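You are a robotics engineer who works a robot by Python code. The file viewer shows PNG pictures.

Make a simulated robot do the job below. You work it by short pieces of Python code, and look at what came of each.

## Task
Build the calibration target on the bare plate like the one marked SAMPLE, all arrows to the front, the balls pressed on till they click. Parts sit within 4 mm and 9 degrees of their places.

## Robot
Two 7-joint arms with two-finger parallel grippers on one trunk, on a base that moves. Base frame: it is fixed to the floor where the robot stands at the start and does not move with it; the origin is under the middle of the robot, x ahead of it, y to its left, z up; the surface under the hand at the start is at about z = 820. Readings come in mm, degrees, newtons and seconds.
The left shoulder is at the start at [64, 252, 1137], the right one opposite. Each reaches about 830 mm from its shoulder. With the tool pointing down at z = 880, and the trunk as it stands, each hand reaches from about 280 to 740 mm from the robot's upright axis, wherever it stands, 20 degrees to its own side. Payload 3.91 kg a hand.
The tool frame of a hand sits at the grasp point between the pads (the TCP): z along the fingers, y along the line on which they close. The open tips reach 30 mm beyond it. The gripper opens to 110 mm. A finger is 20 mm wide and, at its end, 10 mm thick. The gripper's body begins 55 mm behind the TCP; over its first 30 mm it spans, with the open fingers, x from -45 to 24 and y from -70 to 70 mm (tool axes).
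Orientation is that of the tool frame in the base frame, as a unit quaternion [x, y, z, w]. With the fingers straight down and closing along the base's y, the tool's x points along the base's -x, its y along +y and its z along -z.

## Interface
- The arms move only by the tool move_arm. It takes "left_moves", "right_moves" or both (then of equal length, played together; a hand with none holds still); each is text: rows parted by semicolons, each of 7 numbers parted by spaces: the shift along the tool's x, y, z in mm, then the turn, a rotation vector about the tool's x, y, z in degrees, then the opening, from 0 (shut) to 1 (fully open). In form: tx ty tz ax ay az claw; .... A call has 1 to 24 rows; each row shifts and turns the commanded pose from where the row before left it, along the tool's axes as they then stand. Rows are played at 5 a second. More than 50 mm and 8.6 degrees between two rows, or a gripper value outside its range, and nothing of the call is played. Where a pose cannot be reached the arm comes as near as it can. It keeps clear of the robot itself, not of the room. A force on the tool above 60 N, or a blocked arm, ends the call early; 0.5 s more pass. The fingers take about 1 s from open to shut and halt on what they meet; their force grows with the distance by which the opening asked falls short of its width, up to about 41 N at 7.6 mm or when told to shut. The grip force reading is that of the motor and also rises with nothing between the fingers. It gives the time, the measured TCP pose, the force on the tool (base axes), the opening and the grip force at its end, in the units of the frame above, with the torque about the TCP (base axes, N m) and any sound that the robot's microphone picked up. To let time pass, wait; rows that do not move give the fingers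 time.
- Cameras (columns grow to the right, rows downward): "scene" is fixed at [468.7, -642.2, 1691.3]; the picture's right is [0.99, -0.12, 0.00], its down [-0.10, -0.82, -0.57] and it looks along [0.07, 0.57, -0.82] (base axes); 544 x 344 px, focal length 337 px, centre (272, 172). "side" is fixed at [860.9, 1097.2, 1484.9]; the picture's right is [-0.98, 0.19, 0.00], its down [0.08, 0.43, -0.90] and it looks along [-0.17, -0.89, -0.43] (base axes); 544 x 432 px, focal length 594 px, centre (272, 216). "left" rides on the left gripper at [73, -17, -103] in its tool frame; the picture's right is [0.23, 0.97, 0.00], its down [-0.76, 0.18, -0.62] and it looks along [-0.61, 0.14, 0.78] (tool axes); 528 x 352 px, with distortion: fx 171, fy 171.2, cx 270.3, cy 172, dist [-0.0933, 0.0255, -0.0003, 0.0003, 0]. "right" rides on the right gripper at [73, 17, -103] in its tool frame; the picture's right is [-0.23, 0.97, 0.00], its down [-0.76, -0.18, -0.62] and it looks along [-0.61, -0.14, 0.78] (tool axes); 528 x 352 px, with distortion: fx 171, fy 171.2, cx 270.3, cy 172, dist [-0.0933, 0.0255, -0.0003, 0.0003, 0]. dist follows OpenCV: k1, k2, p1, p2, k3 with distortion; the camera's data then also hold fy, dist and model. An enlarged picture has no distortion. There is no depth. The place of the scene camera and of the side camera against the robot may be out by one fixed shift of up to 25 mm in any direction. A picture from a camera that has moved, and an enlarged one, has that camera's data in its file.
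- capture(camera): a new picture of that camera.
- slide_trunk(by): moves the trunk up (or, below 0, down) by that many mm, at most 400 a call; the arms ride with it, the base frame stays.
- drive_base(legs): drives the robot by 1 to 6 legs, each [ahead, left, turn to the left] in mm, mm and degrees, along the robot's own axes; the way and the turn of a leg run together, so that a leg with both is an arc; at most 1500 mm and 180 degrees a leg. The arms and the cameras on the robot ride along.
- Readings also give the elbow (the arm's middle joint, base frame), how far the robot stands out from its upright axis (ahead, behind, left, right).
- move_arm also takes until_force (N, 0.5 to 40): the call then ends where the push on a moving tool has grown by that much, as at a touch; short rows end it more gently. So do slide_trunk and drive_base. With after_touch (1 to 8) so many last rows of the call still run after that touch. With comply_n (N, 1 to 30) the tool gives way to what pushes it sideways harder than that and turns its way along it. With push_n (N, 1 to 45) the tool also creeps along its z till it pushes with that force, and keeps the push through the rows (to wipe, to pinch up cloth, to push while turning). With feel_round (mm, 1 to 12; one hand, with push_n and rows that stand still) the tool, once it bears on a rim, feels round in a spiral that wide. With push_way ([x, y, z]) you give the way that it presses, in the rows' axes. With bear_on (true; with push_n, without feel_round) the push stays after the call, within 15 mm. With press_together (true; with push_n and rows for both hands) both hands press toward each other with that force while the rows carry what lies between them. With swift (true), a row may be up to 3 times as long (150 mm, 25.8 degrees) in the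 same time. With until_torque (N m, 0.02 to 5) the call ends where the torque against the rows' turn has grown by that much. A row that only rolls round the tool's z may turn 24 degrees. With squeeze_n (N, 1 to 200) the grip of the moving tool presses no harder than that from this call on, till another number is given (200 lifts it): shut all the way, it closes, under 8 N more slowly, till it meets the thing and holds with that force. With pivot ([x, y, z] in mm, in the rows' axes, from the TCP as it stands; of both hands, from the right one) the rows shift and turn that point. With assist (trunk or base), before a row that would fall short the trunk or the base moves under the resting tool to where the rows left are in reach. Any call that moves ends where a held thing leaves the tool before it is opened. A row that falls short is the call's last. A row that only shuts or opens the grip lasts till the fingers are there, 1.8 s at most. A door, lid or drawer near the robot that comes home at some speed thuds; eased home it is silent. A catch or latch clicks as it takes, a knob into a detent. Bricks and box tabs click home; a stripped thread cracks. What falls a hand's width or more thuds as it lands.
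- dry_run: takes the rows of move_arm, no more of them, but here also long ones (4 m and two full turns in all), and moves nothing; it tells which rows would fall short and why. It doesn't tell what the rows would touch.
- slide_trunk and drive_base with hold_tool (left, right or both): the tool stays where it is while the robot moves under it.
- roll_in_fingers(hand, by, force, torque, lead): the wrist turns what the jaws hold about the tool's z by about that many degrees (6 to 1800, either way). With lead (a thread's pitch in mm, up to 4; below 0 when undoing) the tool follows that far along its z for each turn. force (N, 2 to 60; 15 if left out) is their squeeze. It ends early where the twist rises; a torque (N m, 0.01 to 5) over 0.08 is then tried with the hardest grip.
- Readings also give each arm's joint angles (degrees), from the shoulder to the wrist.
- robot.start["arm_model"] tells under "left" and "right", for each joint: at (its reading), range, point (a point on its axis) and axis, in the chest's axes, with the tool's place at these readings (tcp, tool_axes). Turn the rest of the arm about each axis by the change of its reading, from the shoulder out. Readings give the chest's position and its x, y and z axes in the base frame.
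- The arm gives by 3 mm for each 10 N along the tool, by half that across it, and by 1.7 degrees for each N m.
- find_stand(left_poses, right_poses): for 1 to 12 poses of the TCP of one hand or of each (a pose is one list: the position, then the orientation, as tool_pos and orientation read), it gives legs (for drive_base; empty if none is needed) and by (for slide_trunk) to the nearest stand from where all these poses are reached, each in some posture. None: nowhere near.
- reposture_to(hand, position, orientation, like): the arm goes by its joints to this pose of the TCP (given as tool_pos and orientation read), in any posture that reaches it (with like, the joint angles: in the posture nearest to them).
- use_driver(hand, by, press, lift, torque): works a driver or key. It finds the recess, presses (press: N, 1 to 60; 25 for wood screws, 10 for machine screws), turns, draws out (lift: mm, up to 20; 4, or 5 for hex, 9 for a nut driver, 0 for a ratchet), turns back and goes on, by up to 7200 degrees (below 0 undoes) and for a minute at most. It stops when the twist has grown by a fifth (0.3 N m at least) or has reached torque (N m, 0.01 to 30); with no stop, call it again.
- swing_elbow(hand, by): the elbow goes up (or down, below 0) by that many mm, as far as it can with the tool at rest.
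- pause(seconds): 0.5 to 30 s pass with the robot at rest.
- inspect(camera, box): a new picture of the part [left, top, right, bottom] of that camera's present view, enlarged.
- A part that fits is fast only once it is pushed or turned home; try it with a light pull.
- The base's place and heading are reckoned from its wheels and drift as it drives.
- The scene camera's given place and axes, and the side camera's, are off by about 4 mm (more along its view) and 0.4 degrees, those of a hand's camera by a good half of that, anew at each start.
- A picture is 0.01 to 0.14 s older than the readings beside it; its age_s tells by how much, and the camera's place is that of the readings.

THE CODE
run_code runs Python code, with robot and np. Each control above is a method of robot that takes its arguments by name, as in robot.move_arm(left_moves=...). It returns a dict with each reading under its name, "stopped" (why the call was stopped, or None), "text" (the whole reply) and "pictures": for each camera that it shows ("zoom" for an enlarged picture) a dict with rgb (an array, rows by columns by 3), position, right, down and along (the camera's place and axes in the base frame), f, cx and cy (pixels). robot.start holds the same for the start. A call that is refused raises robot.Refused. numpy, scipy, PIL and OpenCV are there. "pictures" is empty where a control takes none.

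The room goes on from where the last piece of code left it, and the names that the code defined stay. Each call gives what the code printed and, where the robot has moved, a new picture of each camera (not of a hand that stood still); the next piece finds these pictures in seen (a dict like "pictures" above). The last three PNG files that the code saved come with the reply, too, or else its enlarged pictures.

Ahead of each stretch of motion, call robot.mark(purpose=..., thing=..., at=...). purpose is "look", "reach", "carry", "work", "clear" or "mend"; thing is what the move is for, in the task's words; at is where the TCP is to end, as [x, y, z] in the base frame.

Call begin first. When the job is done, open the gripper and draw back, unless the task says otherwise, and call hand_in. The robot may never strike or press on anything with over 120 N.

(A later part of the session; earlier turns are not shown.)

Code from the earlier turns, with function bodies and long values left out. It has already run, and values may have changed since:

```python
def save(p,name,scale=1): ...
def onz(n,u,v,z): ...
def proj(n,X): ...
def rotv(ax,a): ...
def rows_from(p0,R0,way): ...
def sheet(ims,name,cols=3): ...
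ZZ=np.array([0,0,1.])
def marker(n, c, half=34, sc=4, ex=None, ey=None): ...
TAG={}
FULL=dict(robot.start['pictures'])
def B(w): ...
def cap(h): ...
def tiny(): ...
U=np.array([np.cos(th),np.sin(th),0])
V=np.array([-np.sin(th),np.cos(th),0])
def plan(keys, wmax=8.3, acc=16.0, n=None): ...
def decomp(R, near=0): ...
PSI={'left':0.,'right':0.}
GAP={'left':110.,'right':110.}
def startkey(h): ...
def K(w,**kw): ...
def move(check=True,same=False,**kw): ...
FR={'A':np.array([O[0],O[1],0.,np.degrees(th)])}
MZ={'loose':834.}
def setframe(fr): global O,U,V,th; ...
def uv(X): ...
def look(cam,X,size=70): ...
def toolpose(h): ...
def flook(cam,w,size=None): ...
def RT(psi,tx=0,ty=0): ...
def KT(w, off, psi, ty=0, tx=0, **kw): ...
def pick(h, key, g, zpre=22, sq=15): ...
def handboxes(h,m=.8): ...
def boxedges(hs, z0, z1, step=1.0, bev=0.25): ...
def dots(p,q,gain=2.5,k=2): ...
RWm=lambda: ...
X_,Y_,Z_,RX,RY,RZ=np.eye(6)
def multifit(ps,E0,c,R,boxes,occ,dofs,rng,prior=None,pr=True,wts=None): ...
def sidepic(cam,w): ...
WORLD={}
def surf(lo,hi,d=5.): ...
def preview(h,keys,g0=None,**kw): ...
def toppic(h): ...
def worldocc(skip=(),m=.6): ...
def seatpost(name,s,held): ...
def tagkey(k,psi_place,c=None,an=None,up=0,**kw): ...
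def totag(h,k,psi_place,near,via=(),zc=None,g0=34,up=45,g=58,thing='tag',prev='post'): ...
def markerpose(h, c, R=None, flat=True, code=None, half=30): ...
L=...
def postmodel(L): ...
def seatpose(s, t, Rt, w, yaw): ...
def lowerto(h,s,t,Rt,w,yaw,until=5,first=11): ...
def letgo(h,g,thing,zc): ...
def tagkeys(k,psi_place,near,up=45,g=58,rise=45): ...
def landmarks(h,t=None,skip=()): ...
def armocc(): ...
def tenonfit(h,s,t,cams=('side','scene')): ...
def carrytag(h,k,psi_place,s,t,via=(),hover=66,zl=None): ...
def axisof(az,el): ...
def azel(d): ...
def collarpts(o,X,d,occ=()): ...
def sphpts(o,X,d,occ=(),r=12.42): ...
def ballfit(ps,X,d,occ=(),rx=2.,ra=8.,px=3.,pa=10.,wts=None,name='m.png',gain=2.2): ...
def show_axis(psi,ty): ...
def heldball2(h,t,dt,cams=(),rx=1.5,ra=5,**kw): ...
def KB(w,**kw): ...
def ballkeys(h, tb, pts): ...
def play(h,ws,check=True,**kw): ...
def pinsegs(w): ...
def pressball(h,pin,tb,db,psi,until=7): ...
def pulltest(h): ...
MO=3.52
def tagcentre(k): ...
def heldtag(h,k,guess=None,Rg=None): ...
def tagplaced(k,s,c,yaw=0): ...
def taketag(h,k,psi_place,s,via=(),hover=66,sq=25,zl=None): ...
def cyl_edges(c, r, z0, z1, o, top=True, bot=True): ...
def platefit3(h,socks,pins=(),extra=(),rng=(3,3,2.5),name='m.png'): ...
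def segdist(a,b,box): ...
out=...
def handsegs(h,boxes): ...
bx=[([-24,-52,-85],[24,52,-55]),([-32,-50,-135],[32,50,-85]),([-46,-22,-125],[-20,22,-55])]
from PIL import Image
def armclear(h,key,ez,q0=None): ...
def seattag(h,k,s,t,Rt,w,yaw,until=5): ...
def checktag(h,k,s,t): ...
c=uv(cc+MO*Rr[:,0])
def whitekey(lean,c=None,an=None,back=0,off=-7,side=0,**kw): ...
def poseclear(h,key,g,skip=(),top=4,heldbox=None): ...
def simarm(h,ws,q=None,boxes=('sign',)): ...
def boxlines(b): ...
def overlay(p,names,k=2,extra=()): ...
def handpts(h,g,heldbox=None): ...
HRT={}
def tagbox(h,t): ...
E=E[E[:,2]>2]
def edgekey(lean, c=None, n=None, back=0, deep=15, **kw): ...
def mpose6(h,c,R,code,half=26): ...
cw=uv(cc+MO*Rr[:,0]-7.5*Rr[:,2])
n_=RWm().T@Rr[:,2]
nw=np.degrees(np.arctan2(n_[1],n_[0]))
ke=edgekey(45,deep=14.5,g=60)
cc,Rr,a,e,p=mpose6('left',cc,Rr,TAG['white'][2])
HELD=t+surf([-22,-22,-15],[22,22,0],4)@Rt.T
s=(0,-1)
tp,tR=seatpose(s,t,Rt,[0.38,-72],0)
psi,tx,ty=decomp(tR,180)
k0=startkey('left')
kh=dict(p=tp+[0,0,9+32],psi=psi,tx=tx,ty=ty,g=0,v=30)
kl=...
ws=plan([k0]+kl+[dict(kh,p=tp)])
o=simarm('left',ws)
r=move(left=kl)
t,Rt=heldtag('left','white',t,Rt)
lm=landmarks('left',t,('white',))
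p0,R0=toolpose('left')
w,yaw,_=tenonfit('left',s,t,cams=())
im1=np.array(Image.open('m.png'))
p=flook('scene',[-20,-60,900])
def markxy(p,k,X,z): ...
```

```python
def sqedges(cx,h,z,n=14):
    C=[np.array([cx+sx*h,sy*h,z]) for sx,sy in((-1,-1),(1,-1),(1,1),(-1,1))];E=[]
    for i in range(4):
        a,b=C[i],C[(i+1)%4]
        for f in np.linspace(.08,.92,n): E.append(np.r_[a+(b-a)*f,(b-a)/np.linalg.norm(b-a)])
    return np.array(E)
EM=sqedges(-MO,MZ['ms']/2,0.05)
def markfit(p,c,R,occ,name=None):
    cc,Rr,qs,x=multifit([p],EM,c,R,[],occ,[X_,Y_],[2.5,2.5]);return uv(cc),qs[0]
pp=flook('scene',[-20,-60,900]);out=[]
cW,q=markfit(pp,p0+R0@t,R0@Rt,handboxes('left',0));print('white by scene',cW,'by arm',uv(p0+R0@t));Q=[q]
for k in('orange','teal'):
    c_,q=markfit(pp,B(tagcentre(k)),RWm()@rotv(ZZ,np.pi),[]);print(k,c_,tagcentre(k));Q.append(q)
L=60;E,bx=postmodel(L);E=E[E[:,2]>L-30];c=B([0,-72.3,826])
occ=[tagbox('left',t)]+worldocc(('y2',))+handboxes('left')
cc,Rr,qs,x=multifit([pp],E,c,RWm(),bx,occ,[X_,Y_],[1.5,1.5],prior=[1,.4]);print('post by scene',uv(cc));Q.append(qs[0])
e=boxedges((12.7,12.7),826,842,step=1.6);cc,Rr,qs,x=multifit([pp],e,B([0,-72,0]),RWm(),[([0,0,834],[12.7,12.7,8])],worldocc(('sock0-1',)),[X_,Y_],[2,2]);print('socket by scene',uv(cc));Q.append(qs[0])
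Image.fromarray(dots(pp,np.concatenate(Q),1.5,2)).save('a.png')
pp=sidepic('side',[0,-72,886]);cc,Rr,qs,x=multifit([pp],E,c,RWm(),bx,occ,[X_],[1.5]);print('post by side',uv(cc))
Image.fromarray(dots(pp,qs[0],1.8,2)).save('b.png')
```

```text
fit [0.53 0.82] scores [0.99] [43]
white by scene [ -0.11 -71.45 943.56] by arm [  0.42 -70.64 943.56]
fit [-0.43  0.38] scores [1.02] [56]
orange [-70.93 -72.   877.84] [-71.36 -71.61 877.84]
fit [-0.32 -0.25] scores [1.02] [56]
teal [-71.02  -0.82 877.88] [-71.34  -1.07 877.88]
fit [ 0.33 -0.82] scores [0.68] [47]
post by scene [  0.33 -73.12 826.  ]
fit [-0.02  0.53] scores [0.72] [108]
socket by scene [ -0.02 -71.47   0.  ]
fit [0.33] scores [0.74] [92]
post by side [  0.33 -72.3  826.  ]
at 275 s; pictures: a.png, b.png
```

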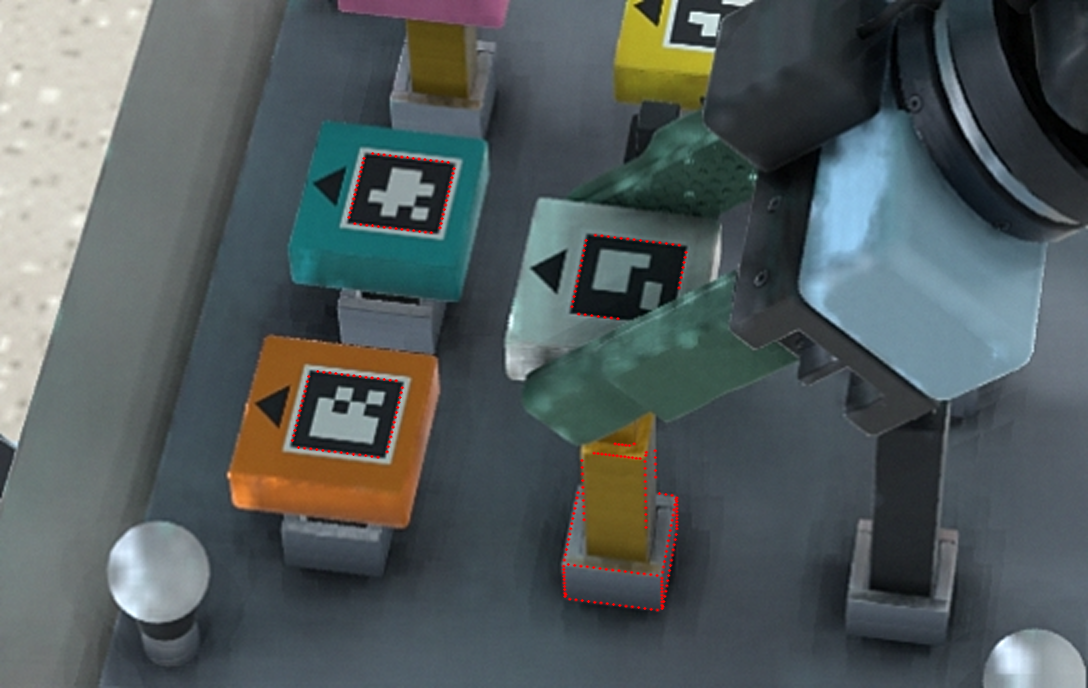

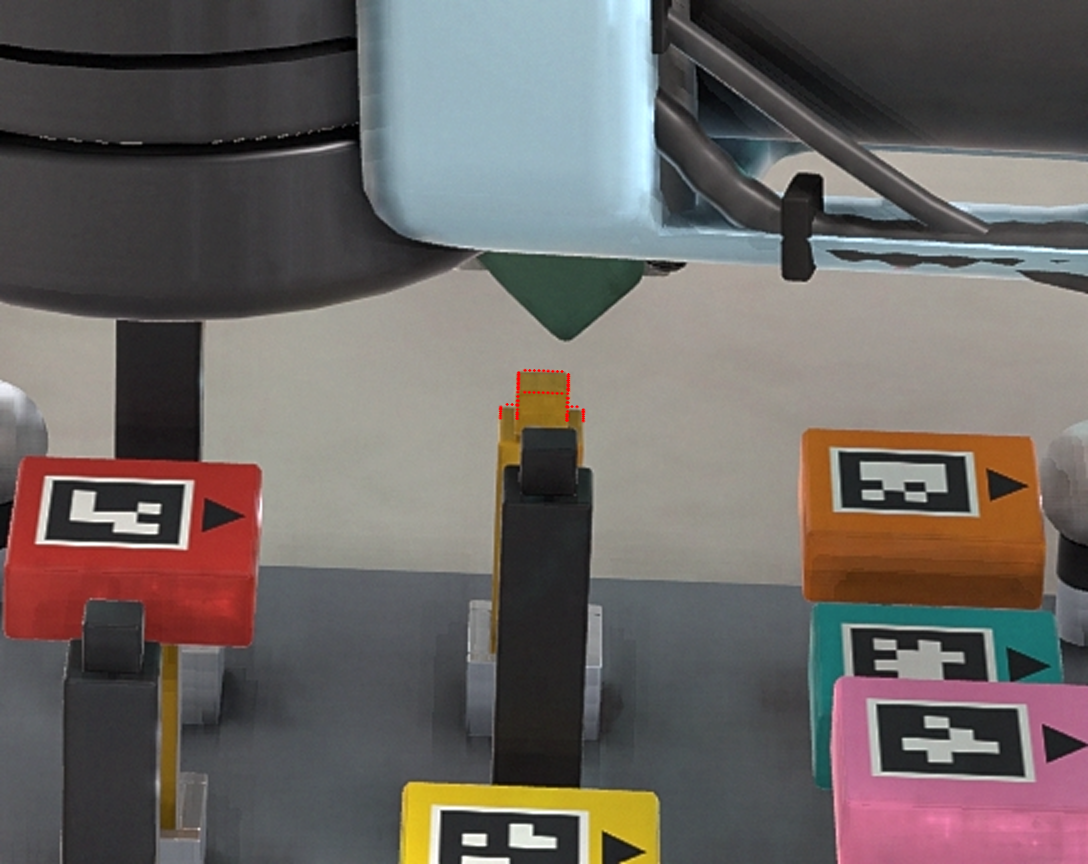

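```python
w=np.array([0.55,-72.35,826]);tp,tR=seatpose(s,t,Rt,w,0);psi,tx,ty=decomp(tR,180);key=dict(psi=psi,tx=tx,ty=ty,g=0)
r=move(check=False,left=[dict(key,p=tp+[0,0,28],r=10),dict(key,p=tp+[0,0,15],v=14)]);assert not r['stopped']
t,Rt=heldtag('left','white',t,Rt);HRT['left']=Rt
p0,R0=toolpose('left');print('tag by arm',uv(p0+R0@t))
w1,y1,_=tenonfit('left',s,t,cams=());print('hand only',w1,y1)
pp=flook('scene',[-20,-60,900]);cW,q=markfit(pp,p0+R0@t,R0@Rt,handboxes('left',0));print('white by scene',cW)
lm=landmarks('left',t,('white',));print({a_:(b-TAG[a_][0]).round(2).tolist() for a_,b in lm.items()})
Image.fromarray(dots(pp,q,1.5,2)).save('a.png')
p=look('left',B([10,-72,900]),70);save(p,'b.png')
```

```text
t 275.7 stop None pos [ 11.1  -72.67 919.68] F [0.0, -0.3, -0.5] M [0.03, -0.02, -0.01] gap 43.2 31.7 q [111.0, -5.5, -96.4, 72.0, -49.8, 93.7, 76.0] elb [  52.  218. 1098.]
   | left joints allow a turn about the tool's z of: [250.0, -110.0]
tag top centre in tool [-5.26 -0.19  9.84] yaw [-0.03 -0.   -0.01] res 0.01 | free tilt [-0.02  0.01 -0.01] 0.01
tag by arm [  1.44 -71.48 916.54]
fit [ 0.37  0.75 -0.31] scores [0.61] [57]
hand only [  0.37 -71.25 826.  ] -0.3097798067798889
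fit [1.26 1.43] scores [0.99] [43]
white by scene [  0.18 -72.91 916.54]
{'pink': [-3.06, 3.17, -0.93]}
at 276 s; pictures: scene, left, side, m.png, a.png, b.png
```

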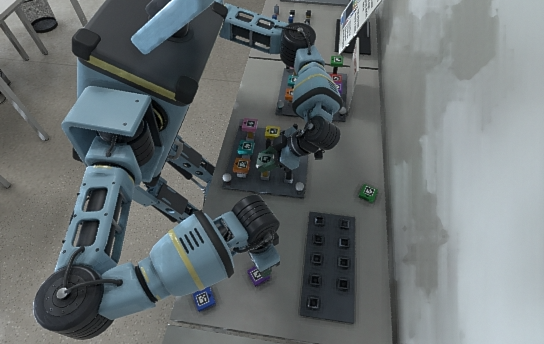

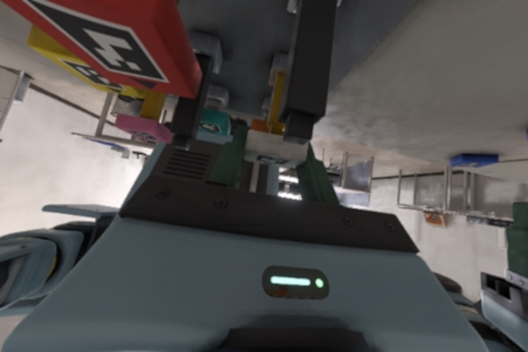

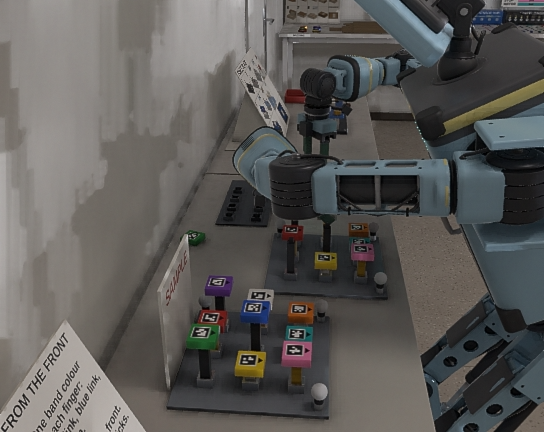

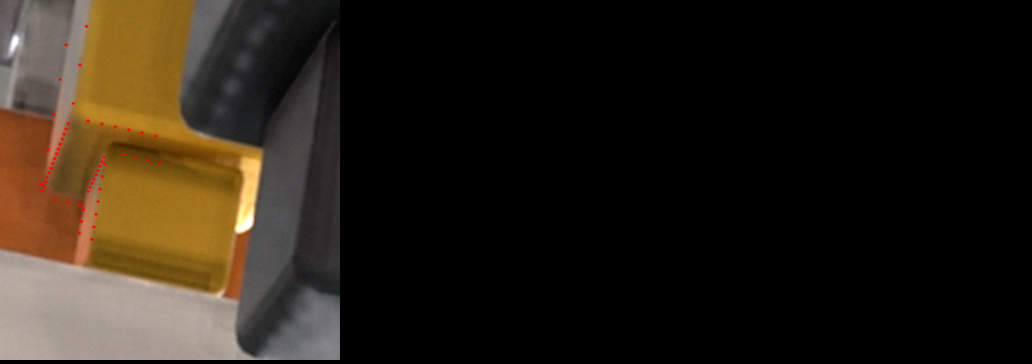

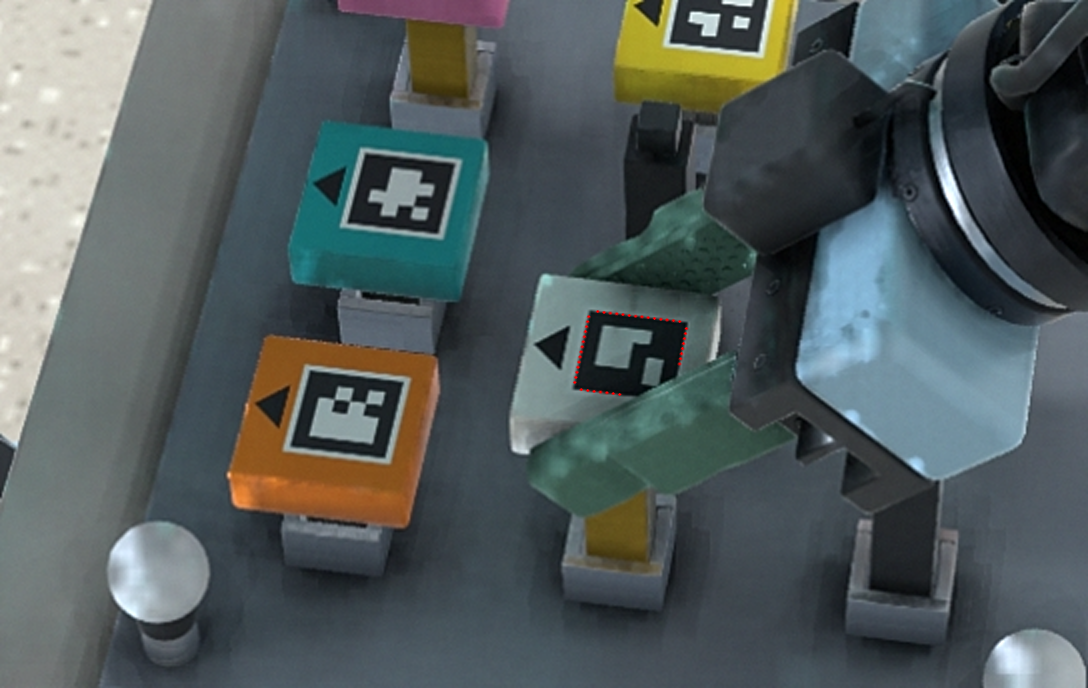

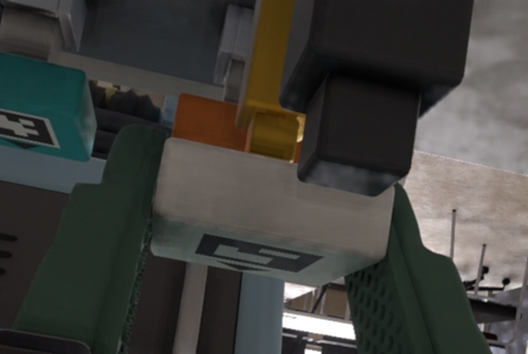

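```python
w=np.array([1.55,-71.48,826]);r=lowerto('left',s,t,Rt,w,0.,5,first=11.3)
t2,Rt2=heldtag('left','white',t,Rt);p0,R0=toolpose('left');c=uv(p0+R0@t2);print(c)
pp=flook('scene',[-20,-60,900]);cW,q=markfit(pp,p0+R0@t2,R0@Rt2,handboxes('left',0));print('white by scene',cW)
p=look('left',B([10,-72,900]),70);save(p,'b.png')
k0=startkey('left');print(poseclear('left',k0,54,skip=('y2',),top=5))
```

```text
shift [  0.11   0.04 -14.64]
t 277.7 stop None pos [ 12.11 -72.9  904.08] F [0.4, 0.7, 2.9] M [0.0, 0.02, 0.03] gap 43.2 32.1 q [109.6, -5.7, -97.3, 71.1, -50.8, 92.7, 75.2] elb [  51.  215. 1086.]
   | left joints allow a turn about the tool's z of: [250.0, -110.0]
Traceback (most recent call last):
  File "code138", line 2, in <module>
    t2,Rt2=heldtag('left','white',t,Rt);p0,R0=toolpose('left');c=uv(p0+R0@t2);print(c)
           ~~~~~~~^^^^^^^^^^^^^^^^^^^^^
  File "code96", line 7, in heldtag
    cc,Rr,a,e,p=markerpose(h,p0+R0@g,Rt,flat=flat,code=TAG[k][2],half=26)
                ~~~~~~~~~~^^^^^^^^^^^^^^^^^^^^^^^^^^^^^^^^^^^^^^^^^^^^^^^
  File "code74", line 23, in markerpose
    if i is None or (code and i!=code): save(p,'m.png');raise RuntimeError('marker %s'%i)
                                                        ^^^^^^^^^^^^^^^^^^^^^^^^^^^^^^^^^
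RuntimeError: marker None
at 278 s; pictures: scene, left, side, m.png
```

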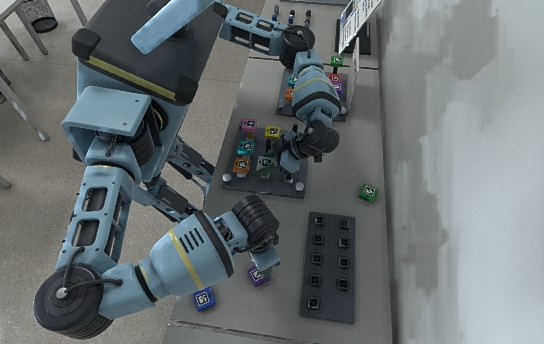

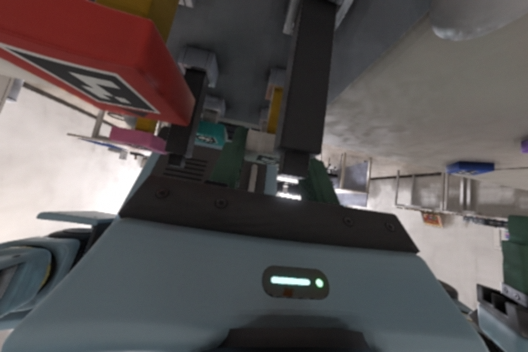

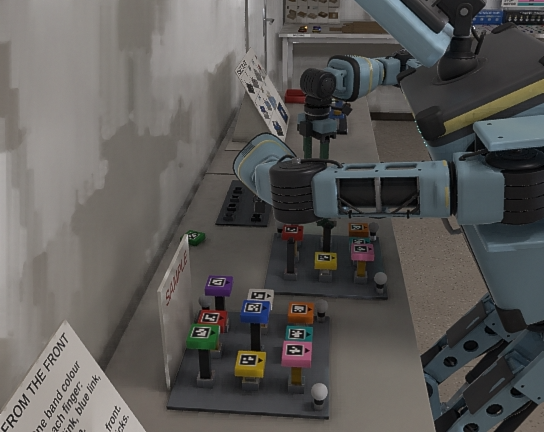

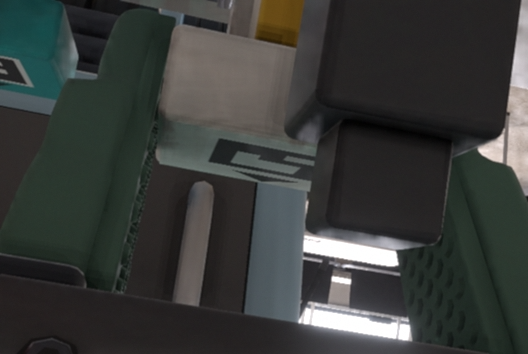

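```python
p0,R0=toolpose('left');c=uv(p0+R0@t);print(c)
pp=flook('scene',[-20,-60,900]);cW,q=markfit(pp,B([0.3,-72.5,901.9]),RWm()@rotv(ZZ,np.pi),handboxes('left',0));print('white by scene at seated height',cW)
Image.fromarray(dots(pp,q,1.5,2)).save('a.png')
k0=startkey('left');print(poseclear('left',k0,53,skip=('y2',),top=5))
kl=[dict(k0,p=k0['p']+[0,0,75],r=35,g=53,v=36),K([30,90,1025],r=80,v=45,psi=160,ty=-18),K([30,270,1030],psi=135,g=53,v=45)]
GAP['left']=53;ws=plan([startkey('left')]+kl);o=simarm('left',ws);GAP['left']=0
for x in o[::3]+o[-1:]: print(x)
preview('left',kl,g0=53,top=6);
```

```text
[  1.89 -71.63 902.41]
fit [-0.3   0.98] scores [0.99] [45]
white by scene at seated height [  0.6  -73.48 901.9 ]
[(10.5, 'body', 'k1'), (18.0, 'finger', 'red'), (19.3, 'finger', 'k3'), (23.6, 'finger', 'k1'), (26.6, 'body', 'red')]
(array([110.,  -5., -97.,  72., -50.,  93.,  76.]), array([  53.,  219., 1090.]), array([ 148.,  -71., 1046.]), 199)
(array([119.,   1., -92.,  82., -48.,  97.,  79.]), array([  60.,  254., 1144.]), array([ 138.,  -44., 1136.]), 217)
(array([128.,  19., -90., 106., -60.,  97.,  70.]), array([  45.,  360., 1190.]), array([  91.,   54., 1196.]), 253)
(array([129.,  44., -87., 126., -71.,  99.,  47.]), array([ -21.,  489., 1187.]), array([  48.,  190., 1217.]), 286)
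(array([128.,  60., -84., 132., -75.,  98.,  28.]), array([ -87.,  551., 1171.]), array([  30.,  270., 1220.]), 297)
(array([128.,  60., -84., 132., -75.,  98.,  28.]), array([ -87.,  551., 1171.]), array([  30.,  270., 1220.]), 297)
clear 13 rows [(12.9, ('body', 'k1'), 0), (18.3, ('finger', 'y2'), 0), (19.3, ('finger', 'k3'), 0), (19.6, ('finger', 'red'), 0), (24.8, ('finger', 'k1'), 0), (29.0, ('body', 'red'), 0)]
at 278 s; pictures: a.png
```

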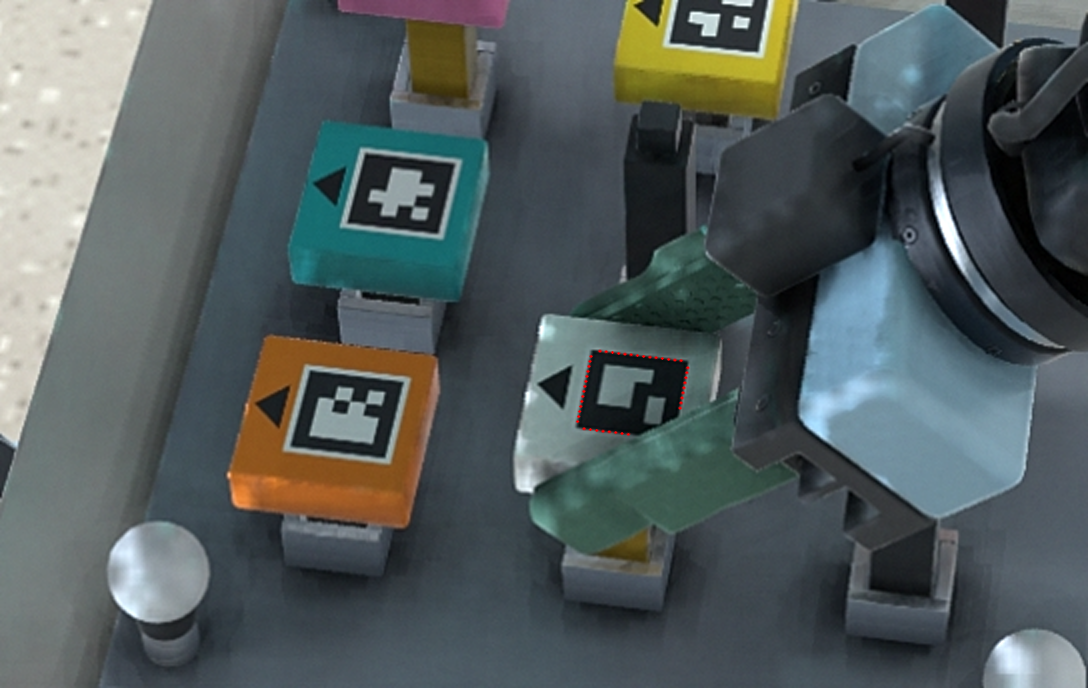

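```python
kup=letgo('left',54,'white tag',980);HRT.pop('left')
tagplaced('white',s,np.array([0.4,-72.6,901.9]))
kl=[dict(kup,g=54,r=35),K([30,90,1025],r=80,v=45,psi=160,ty=-18),K([30,270,1030],psi=135,g=54,v=45)]
c_=preview('left',kl,top=4);assert c_>3
robot.mark(purpose='clear',thing='white tag',at=kl[-1]['p'].tolist())
r=move(left=kl)
cap('right');cc,Rr,a,e,p=markerpose('right',B(TAG['purple'][0]),code=TAG['purple'][2]);print(uv(cc),a,e,uv(toolpose('right')[0]))
p=flook('scene',[0,0,880],330);save(p,'a.png')
```

```text
clear 13 rows [(4.8, ('finger', 'white'), 0), (11.7, ('body', 'k1'), 0), (18.5, ('finger', 'y2'), 0), (19.4, ('finger', 'k3'), 0)]
t 281.7 stop None pos [  29.95  268.15 1028.88] F [0.8, -0.4, 0.5] M [0.04, -0.02, 0.0] gap 54.6 0.1 q [128.2, 59.4, -84.0, 131.7, -75.3, 98.0, 28.4] elb [ -86.  550. 1172.]
   | left joints allow a turn about the tool's z of: [200.0, -140.0]
[  27.9  -375.74  833.89] [38.35] 0.05433187880854007 [  34.06 -371.14  938.77]
at 282 s; pictures: scene, left, side, a.png
```

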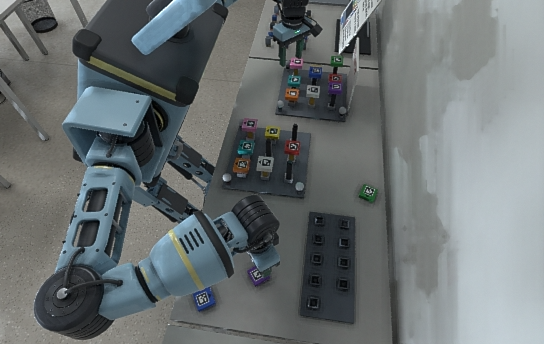

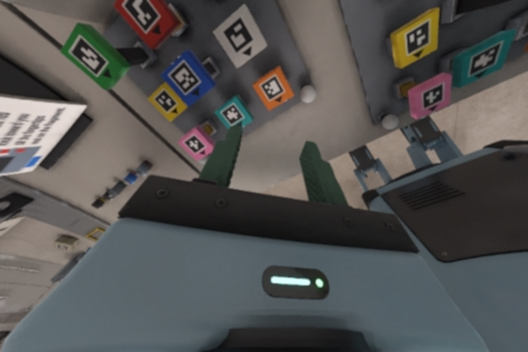

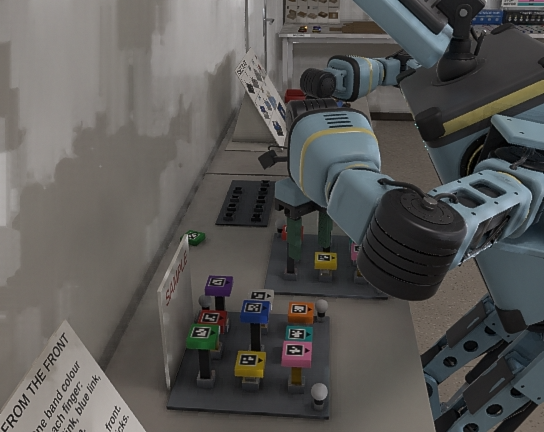

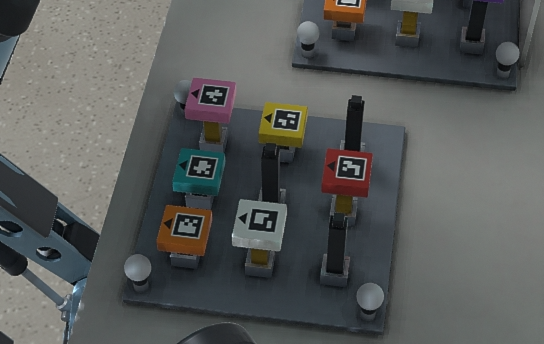

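```python
kp=tagkey('purple',180,near=PSI['right'],g=58)
via=[dict(p=B([50,-230,1000]),r=70,v=42)]
ks=[startkey('right'),kp];ws=plan(ks)+plan([kp,dict(kp,p=kp['p']+[0,0,45],r=25,v=30)]+via+[K([72,-72,1018],psi=180,g=0,v=36)])+plan([K([72,-72,1018],psi=180,g=0),K([72,-72,944],psi=180,g=0)])
o=simarm('right',ws)
for x in o[::4]+o[-1:]: print(x)
sel=list(range(len(ws)-1,-1,-2))[::-1];print(robot.dry_run(right_moves=rows_from(*toolpose('right'),[ws[i] for i in sel]))['text']);tiny()
```

```text
(array([111.,  86., -85., 128.,  89., -89.,   4.]), array([-215., -555., 1127.]), array([  33., -372., 1122.]), 657)
(array([103.,  84., -92., 126.,  79., -77.,   4.]), array([-209., -554., 1114.]), array([  31., -373., 1041.]), 650)
(array([109.,  83., -87., 129.,  86., -87.,  -4.]), array([-196., -551., 1122.]), array([  34., -347., 1105.]), 631)
(array([115.,  72., -83., 131.,  92., -94., -25.]), array([-139., -533., 1128.]), array([  43., -284., 1151.]), 579)
(array([118.,  59., -80., 130.,  97., -98., -46.]), array([ -72., -495., 1140.]), array([  52., -216., 1186.]), 525)
(array([120.,  44., -79., 125.,  99., -99., -69.]), array([ -11., -436., 1147.]), array([  62., -141., 1200.]), 462)
(array([ 120.,   32.,  -79.,  118.,   98., -100.,  -91.]), array([  28., -376., 1151.]), array([  71.,  -75., 1208.]), 410)
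(array([115.,  32., -83., 119.,  91., -96., -93.]), array([  28., -376., 1124.]), array([  72.,  -72., 1158.]), 385)
(array([113.,  32., -85., 119.,  88., -94., -93.]), array([  27., -376., 1111.]), array([  72.,  -72., 1134.]), 377)
every row is in reach
at 282 s; pictures: scene, side, none.png
```

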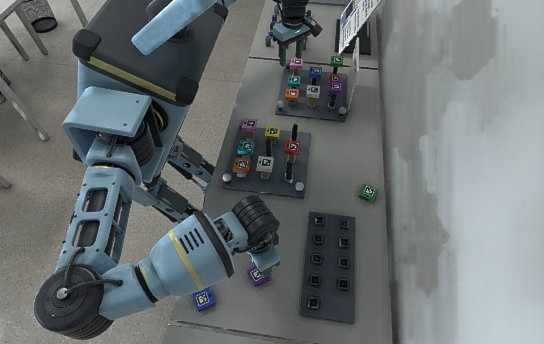

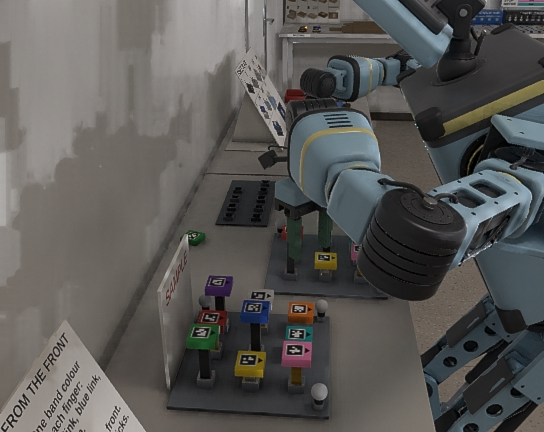

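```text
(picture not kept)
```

```python
robot.mark(purpose='reach',thing='purple tag',at=kp['p'].tolist())
t,Rt,w,yaw=taketag('right','purple',180,(1,-1),via=via,sq=30,zl=895)
lm=landmarks('right',t,('purple',));print({a_:(b-TAG[a_][0]).round(2).tolist() for a_,b in lm.items()})
```

```text
purple [  30.66 -373.55  833.88] [38.35]
t 284.1 stop None pos [  31.3  -373.17  851.88] F [-0.1, -0.3, 0.5] M [-0.02, 0.01, 0.0] gap 43.1 26.4 q [101.0, 84.4, -90.3, 125.5, 79.2, -77.8, 4.3] elb [-207. -552. 1113.]
   | right joints allow a turn about the tool's z of: [160.0, -170.0]
tag top centre in tool [ 0.36  0.05 18.16] yaw [0.05] res 0.03 | free tilt [ 0.03 -0.05  0.01] 0.0
clear 21 rows []
t 288.8 stop None pos [  70.69  -72.11 1017.98] F [0.3, 0.2, 0.5] M [-0.02, -0.01, 0.01] gap 43.1 26.4 q [117.9, 31.1, -76.9, 117.9, 96.9, -101.5, -92.1] elb [  32. -370. 1142.]
   | right joints allow a turn about the tool's z of: [270.0, -80.0]
tag top centre in tool [ 0.38  0.05 18.22] yaw [-0.1] res 0.03 | free tilt [-0.09  0.04  0.  ] 0.01
plate [-1.1  -0.97  1.13 -0.13] [12.59  8.7 ] med 0.035 {(1, -1): 23, (1, 1): 14}
fit [0.76 0.14 0.43] scores [0.74] [104]
post [ 72.76 -71.86 826.  ] 0.43326583829583726
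{'red': [0.49, 0.32, 0.12]}
at 289 s; pictures: scene, right, side, m.png
```

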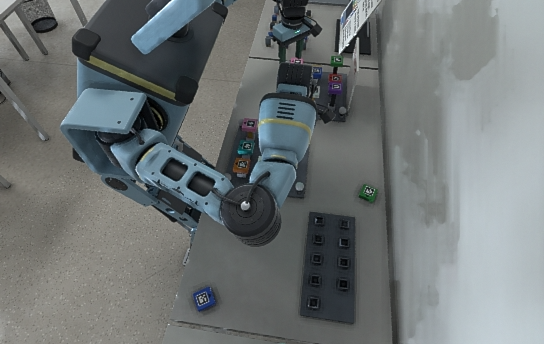

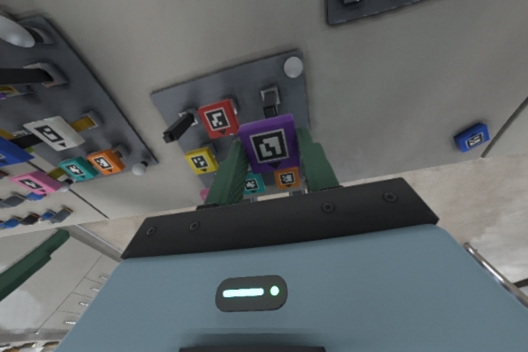

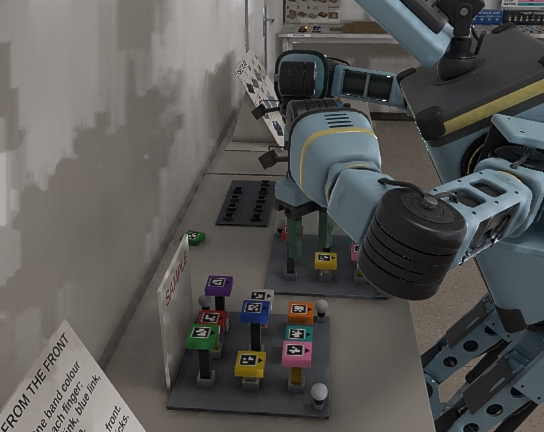

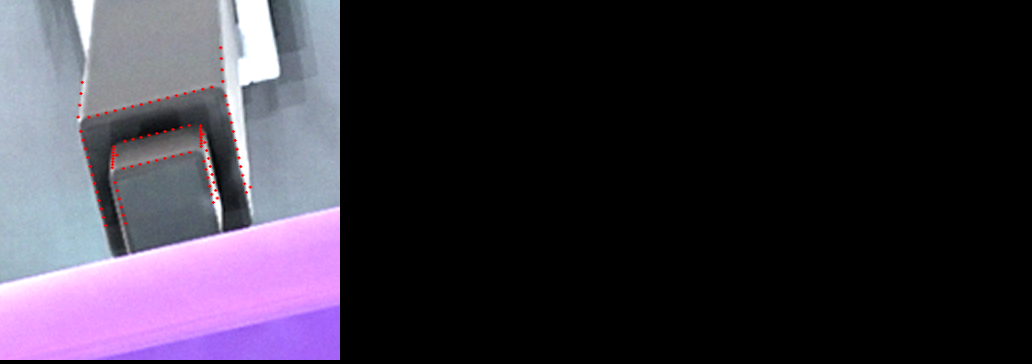

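```python
w=np.array([72.55,-71.85,826]);c=seattag('right','purple',(1,-1),t,Rt,w,0.2);tiny()
```

```text
marks {'red': [76.41, -0.19, 902.13]}
t 290.0 stop None pos [ 73.37 -70.93 954.85] F [0.1, -0.3, -1.1] M [0.03, -0.02, 0.0] gap 43.1 26.8 q [112.6, 32.0, -82.2, 119.2, 89.3, -96.6, -92.6] elb [  27. -373. 1107.]
   | right joints allow a turn about the tool's z of: [260.0, -70.0]
tag top centre in tool [ 0.41  0.06 18.18] yaw [-0.1] res 0.02 | free tilt [-0.1  -0.    0.01] 0.02
marks moved [[1.16, 0.23, -0.53]]
plate [ 1.33 -0.38  0.35  0.13] [12.59  8.7 ] med 0.032 {(1, -1): 23, (1, 0): 13, (1, 1): 8}
frame shift [ 1.25  0.14 -0.17] rims said [1.38 0.   0.35]
shift [  0.18  -0.25 -13.1 ]
t 292.1 stop None pos [ 72.68 -70.49 943.52] F [0.3, 0.4, 3.6] M [0.0, 0.02, 0.04] gap 43.1 26.2 q [111.3, 32.1, -83.1, 119.2, 87.4, -95.7, -93.3] elb [  28. -373. 1102.]
   | right joints allow a turn about the tool's z of: [260.0, -70.0]
tag top centre in tool [ 0.4   0.05 18.19] yaw [-0.11] res 0.02 | free tilt [-0.1   0.02  0.01] 0.02
tag top at [ 72.45 -71.43 925.79] seat 925.9
at 292 s; pictures: scene, right, side, none.png
```

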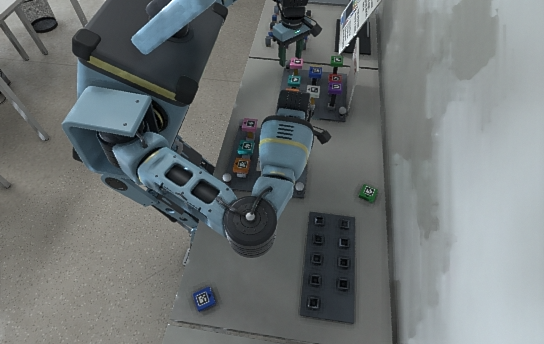

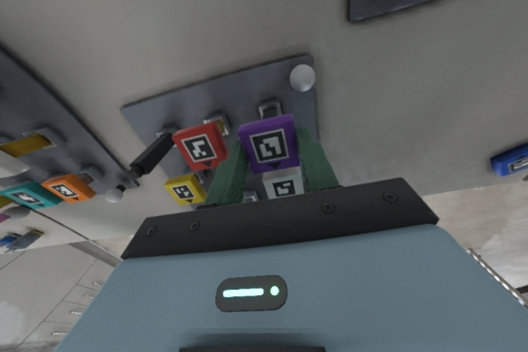

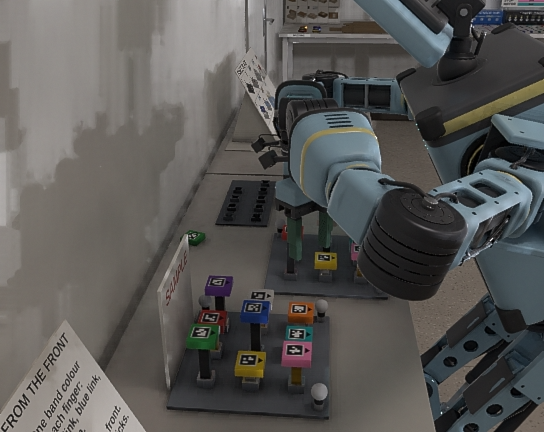

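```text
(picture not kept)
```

```python
kup=letgo('right',56,'purple tag',990)
cc,Rr,a,e,p=markerpose('right',B([c[0]+MO,c[1],c[2]]),code=TAG['purple'][2]);c=uv(cc+MO*Rr[:,0]);print(c,a,e)
lm=landmarks('right',None,('purple',));d=np.mean([b-TAG[a_][0] for a_,b in lm.items()],0);print(d)
tagplaced('purple',(1,-1),c-d,a[0]%360-180)
setframe(FR['B'])
def leankey(k,psi,lean,c=None,back=0,low=2.0,**kw):
    # lean toward the camera; the pads' patch on the tag's side is centred on the tag
    c=tagcentre(k) if c is None else c;l=np.radians(lean);R=RWm().T@RT(psi,0,-lean);hx=R[:,0]*[1,1,0];hx/=np.linalg.norm(hx)
    P=np.array([[x,0,z] for x in np.linspace(-10,10,21) for z in np.linspace(-25,0,51)])@R.T;zt=-15+low+10*np.sin(l);m=P[P[:,2]+zt<0].mean(0)@hx
    return KT(np.array([c[0],c[1],c[2]+zt])-m*hx,[0,0,30+back],psi,-lean,**kw)
pg=TAG['green'][1]+180
for lean in(12,16,20): k=leankey('green',pg,lean);print(lean,uv(k['p']),poseclear('right',k,56,skip=('green','table')))
kg=leankey('green',pg,17,g=56);kgh=leankey('green',pg,17,back=45,g=56,v=28)
kl=[dict(kup,g=56),dict(leankey('green',pg,17,back=125,g=56),r=60,v=45),kgh]
ws=plan([startkey('right')]+kl+[kg]);o=simarm('right',ws)
for x in o[::3]+o[-1:]: print(x)
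preview('right',kl,top=6);move(right=kl+[kg],check='only');tiny()
```

```text
[ 72.42 -73.27 925.15] [-179.54] 0.09970335362962146
numpy/_core/fromnumeric.py:3860: RuntimeWarning: Mean of empty slice.
  return _methods._mean(a, axis=axis, dtype=dtype,
numpy/_core/_methods.py:144: RuntimeWarning: invalid value encountered in scalar divide
  ret = ret.dtype.type(ret / rcount)
nan
12 [311.   -89.83 851.86] [(15.4, 'finger', 'wall'), (81.7, 'finger', 'rack'), (141.3, 'finger', 'plate'), (142.1, 'finger', 'ballBR')]
16 [310.52 -91.19 852.03] [(15.8, 'finger', 'wall'), (80.1, 'finger', 'rack'), (140.6, 'finger', 'ballBR'), (140.9, 'finger', 'plate')]
20 [310.04 -92.54 852.04] [(16.3, 'finger', 'wall'), (78.0, 'finger', 'rack'), (139.1, 'finger', 'ballBR'), (140.6, 'finger', 'plate')]
(array([112.,  33., -83., 120.,  88., -96., -93.]), array([  26., -378., 1108.]), array([  72.,  -74., 1141.]), 381)
(array([115.,  32., -80., 112.,  94., -99., -87.]), array([  28., -376., 1128.]), array([ 108.,  -82., 1178.]), 388)
(array([115.,  32., -80., 101.,  95., -98., -73.]), array([  28., -376., 1124.]), array([ 163., -102., 1174.]), 389)
(array([114.,  32., -79.,  92.,  96., -95., -59.]), array([  28., -375., 1119.]), array([ 209., -129., 1168.]), 404)
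(array([113.,  32., -78.,  83.,  94., -90., -43.]), array([  29., -373., 1115.]), array([ 243., -155., 1162.]), 425)
(array([112.,  31., -78.,  77.,  91., -83., -26.]), array([  31., -369., 1108.]), array([ 265., -172., 1146.]), 436)
(array([105.,  24., -81.,  67.,  87., -75., -30.]), array([  40., -334., 1071.]), array([ 289., -152., 1063.]), 399)
(array([103.,  22., -81.,  63.,  86., -72., -31.]), array([  41., -322., 1057.]), array([ 292., -144., 1034.]), 388)
clear 20 rows [(11.3, ('body', 'wall'), 19), (17.3, ('finger', 'k1'), 0), (18.6, ('wrist', 'wall'), 19), (19.1, ('finger', 'red'), 0), (20.3, ('finger', 'wall'), 19), (30.6, ('finger', 'green'), 19)]
21 rows: every row is in reach
at 293 s; pictures: scene, right, side, none.png
```

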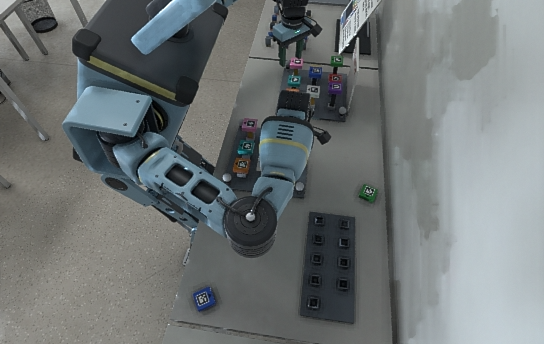

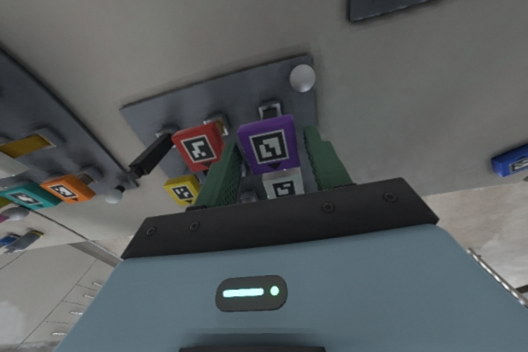

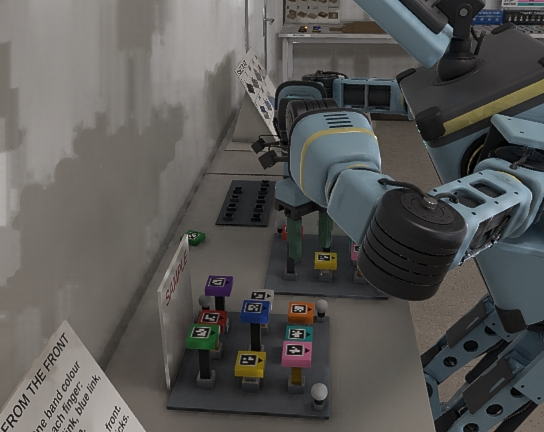

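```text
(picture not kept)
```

```python
tagplaced('purple',(1,-1),np.array([72.2,-72.2,925.8]))
for lean in(14,17,20,23): k=leankey('green',pg,lean);print(lean,uv(k['p']),poseclear('right',k,56,skip=('green','table'),top=3))
# the wall's foot and the table's back edge near the green tag, from the scene camera
p=flook('scene',[340,-85,825],160);Image.fromarray(overlay(p,[],2,extra=[np.array([B([u,v,818.5]) for v in np.arange(-180,20,4.)]) for u in(363.5,374)])).save('a.png')
p=flook('side',[340,-85,825],160);Image.fromarray(overlay(p,[],2,extra=[np.array([B([u,v,818.5]) for v in np.arange(-300,200,8.)]) for u in(363.5,374)])).save('b.png')
```

```text
14 [310.76 -90.52 851.96] [(5.4, 'body', 'wall'), (11.2, 'wrist', 'wall'), (15.6, 'finger', 'wall')]
17 [310.4  -91.53 852.05] [(6.8, 'body', 'wall'), (14.2, 'wrist', 'wall'), (15.9, 'finger', 'wall')]
20 [310.04 -92.54 852.04] [(8.2, 'body', 'wall'), (16.3, 'finger', 'wall'), (17.2, 'wrist', 'wall')]
23 [309.7  -93.48 851.96] [(9.6, 'body', 'wall'), (16.6, 'finger', 'wall'), (20.1, 'wrist', 'wall')]
at 293 s; pictures: a.png, b.png
```

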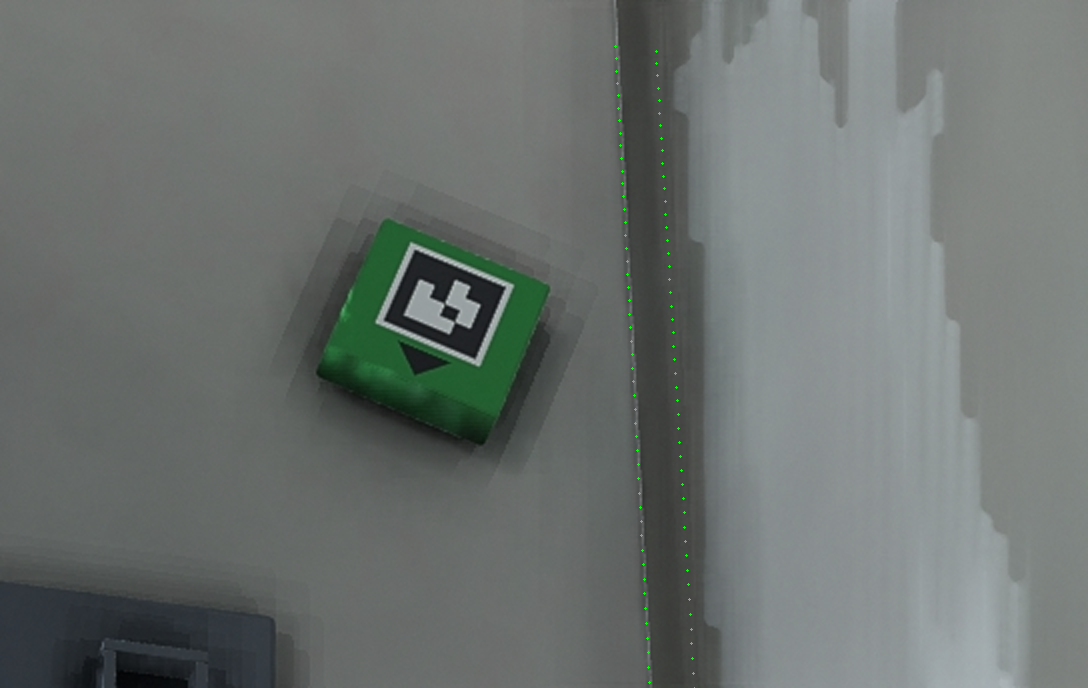

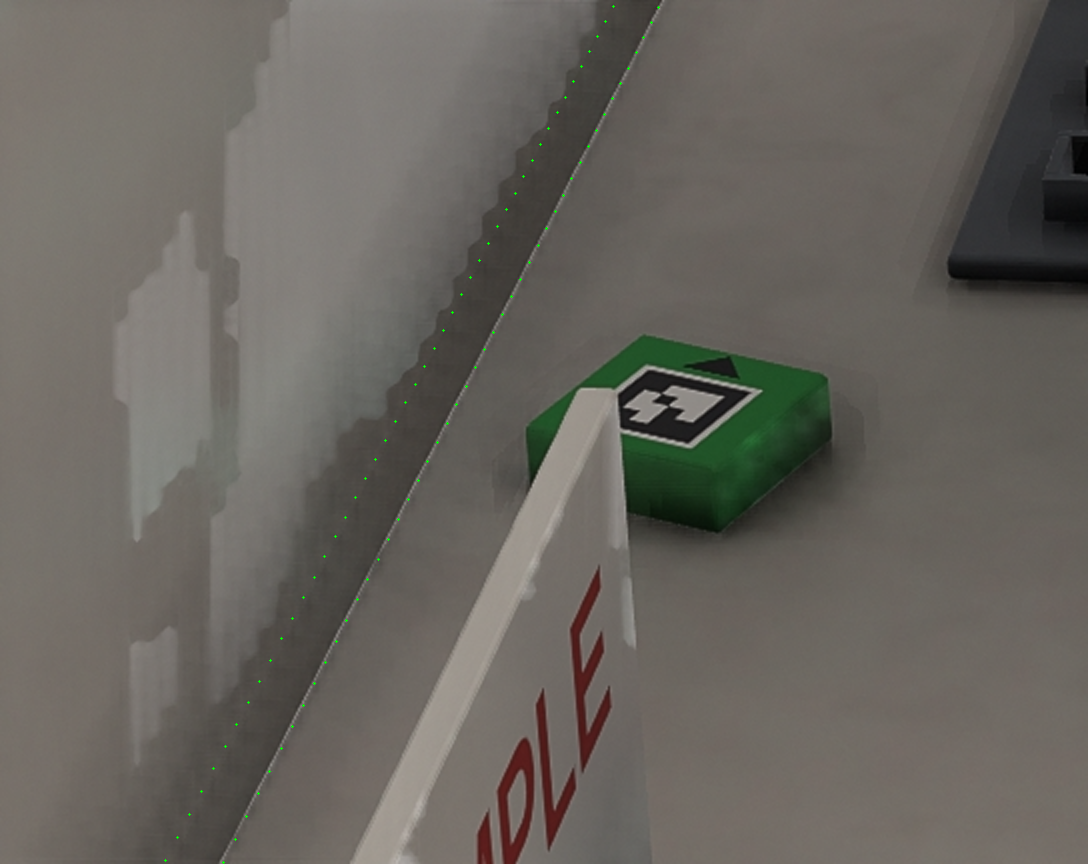

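```python
LG=19;kg=leankey('green',pg,LG,g=56);kgh=leankey('green',pg,LG,back=42,g=56,v=28)
kl=[dict(kup,g=56),dict(leankey('green',pg,LG,back=125,g=56),r=60,v=45),kgh]
c_=preview('right',kl,top=6,first=1);assert c_>5
robot.mark(purpose='reach',thing='green tag',at=kg['p'].tolist())
r=move(right=kl)
cc,Rr,a,e,p=markerpose('right',B(TAG['green'][0]),code=TAG['green'][2]);print(uv(cc),a,e);save(p,'m.png')
```

```text
clear 20 rows [(4.0, ('finger', 'purple'), 1), (12.4, ('body', 'wall'), 19), (19.8, ('finger', 'k1'), 1), (20.7, ('finger', 'wall'), 19), (20.8, ('wrist', 'wall'), 19), (27.4, ('finger', 'green'), 19)]
Traceback (most recent call last):
  File "code146", line 3, in <module>
    c_=preview('right',kl,top=6,first=1);assert c_>5
                                                ^^^^
AssertionError
at 293 s; pictures: none, as the robot has not moved
```

```python
robot.mark(purpose='reach',thing='green tag',at=kg['p'].tolist())
r=move(right=kl)
cc,Rr,a,e,p=markerpose('right',B(TAG['green'][0]),code=TAG['green'][2]);print(uv(cc),a,e);save(p,'m.png')
```

```text
t 297.2 stop None pos [ 305.78 -101.83  890.78] F [0.1, -0.9, 1.0] M [-0.01, -0.01, 0.04] gap 56.1 0.0 q [104.8, 26.0, -78.8, 68.6, 87.2, -74.7, -30.0] elb [  41. -342. 1067.]
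   | right joints allow a turn about the tool's z of: [200.0, -140.0]
[313.28 -82.1  834.24] [-109.75] 0.1048576121528697
at 297 s; pictures: scene, right, side, m.png
```

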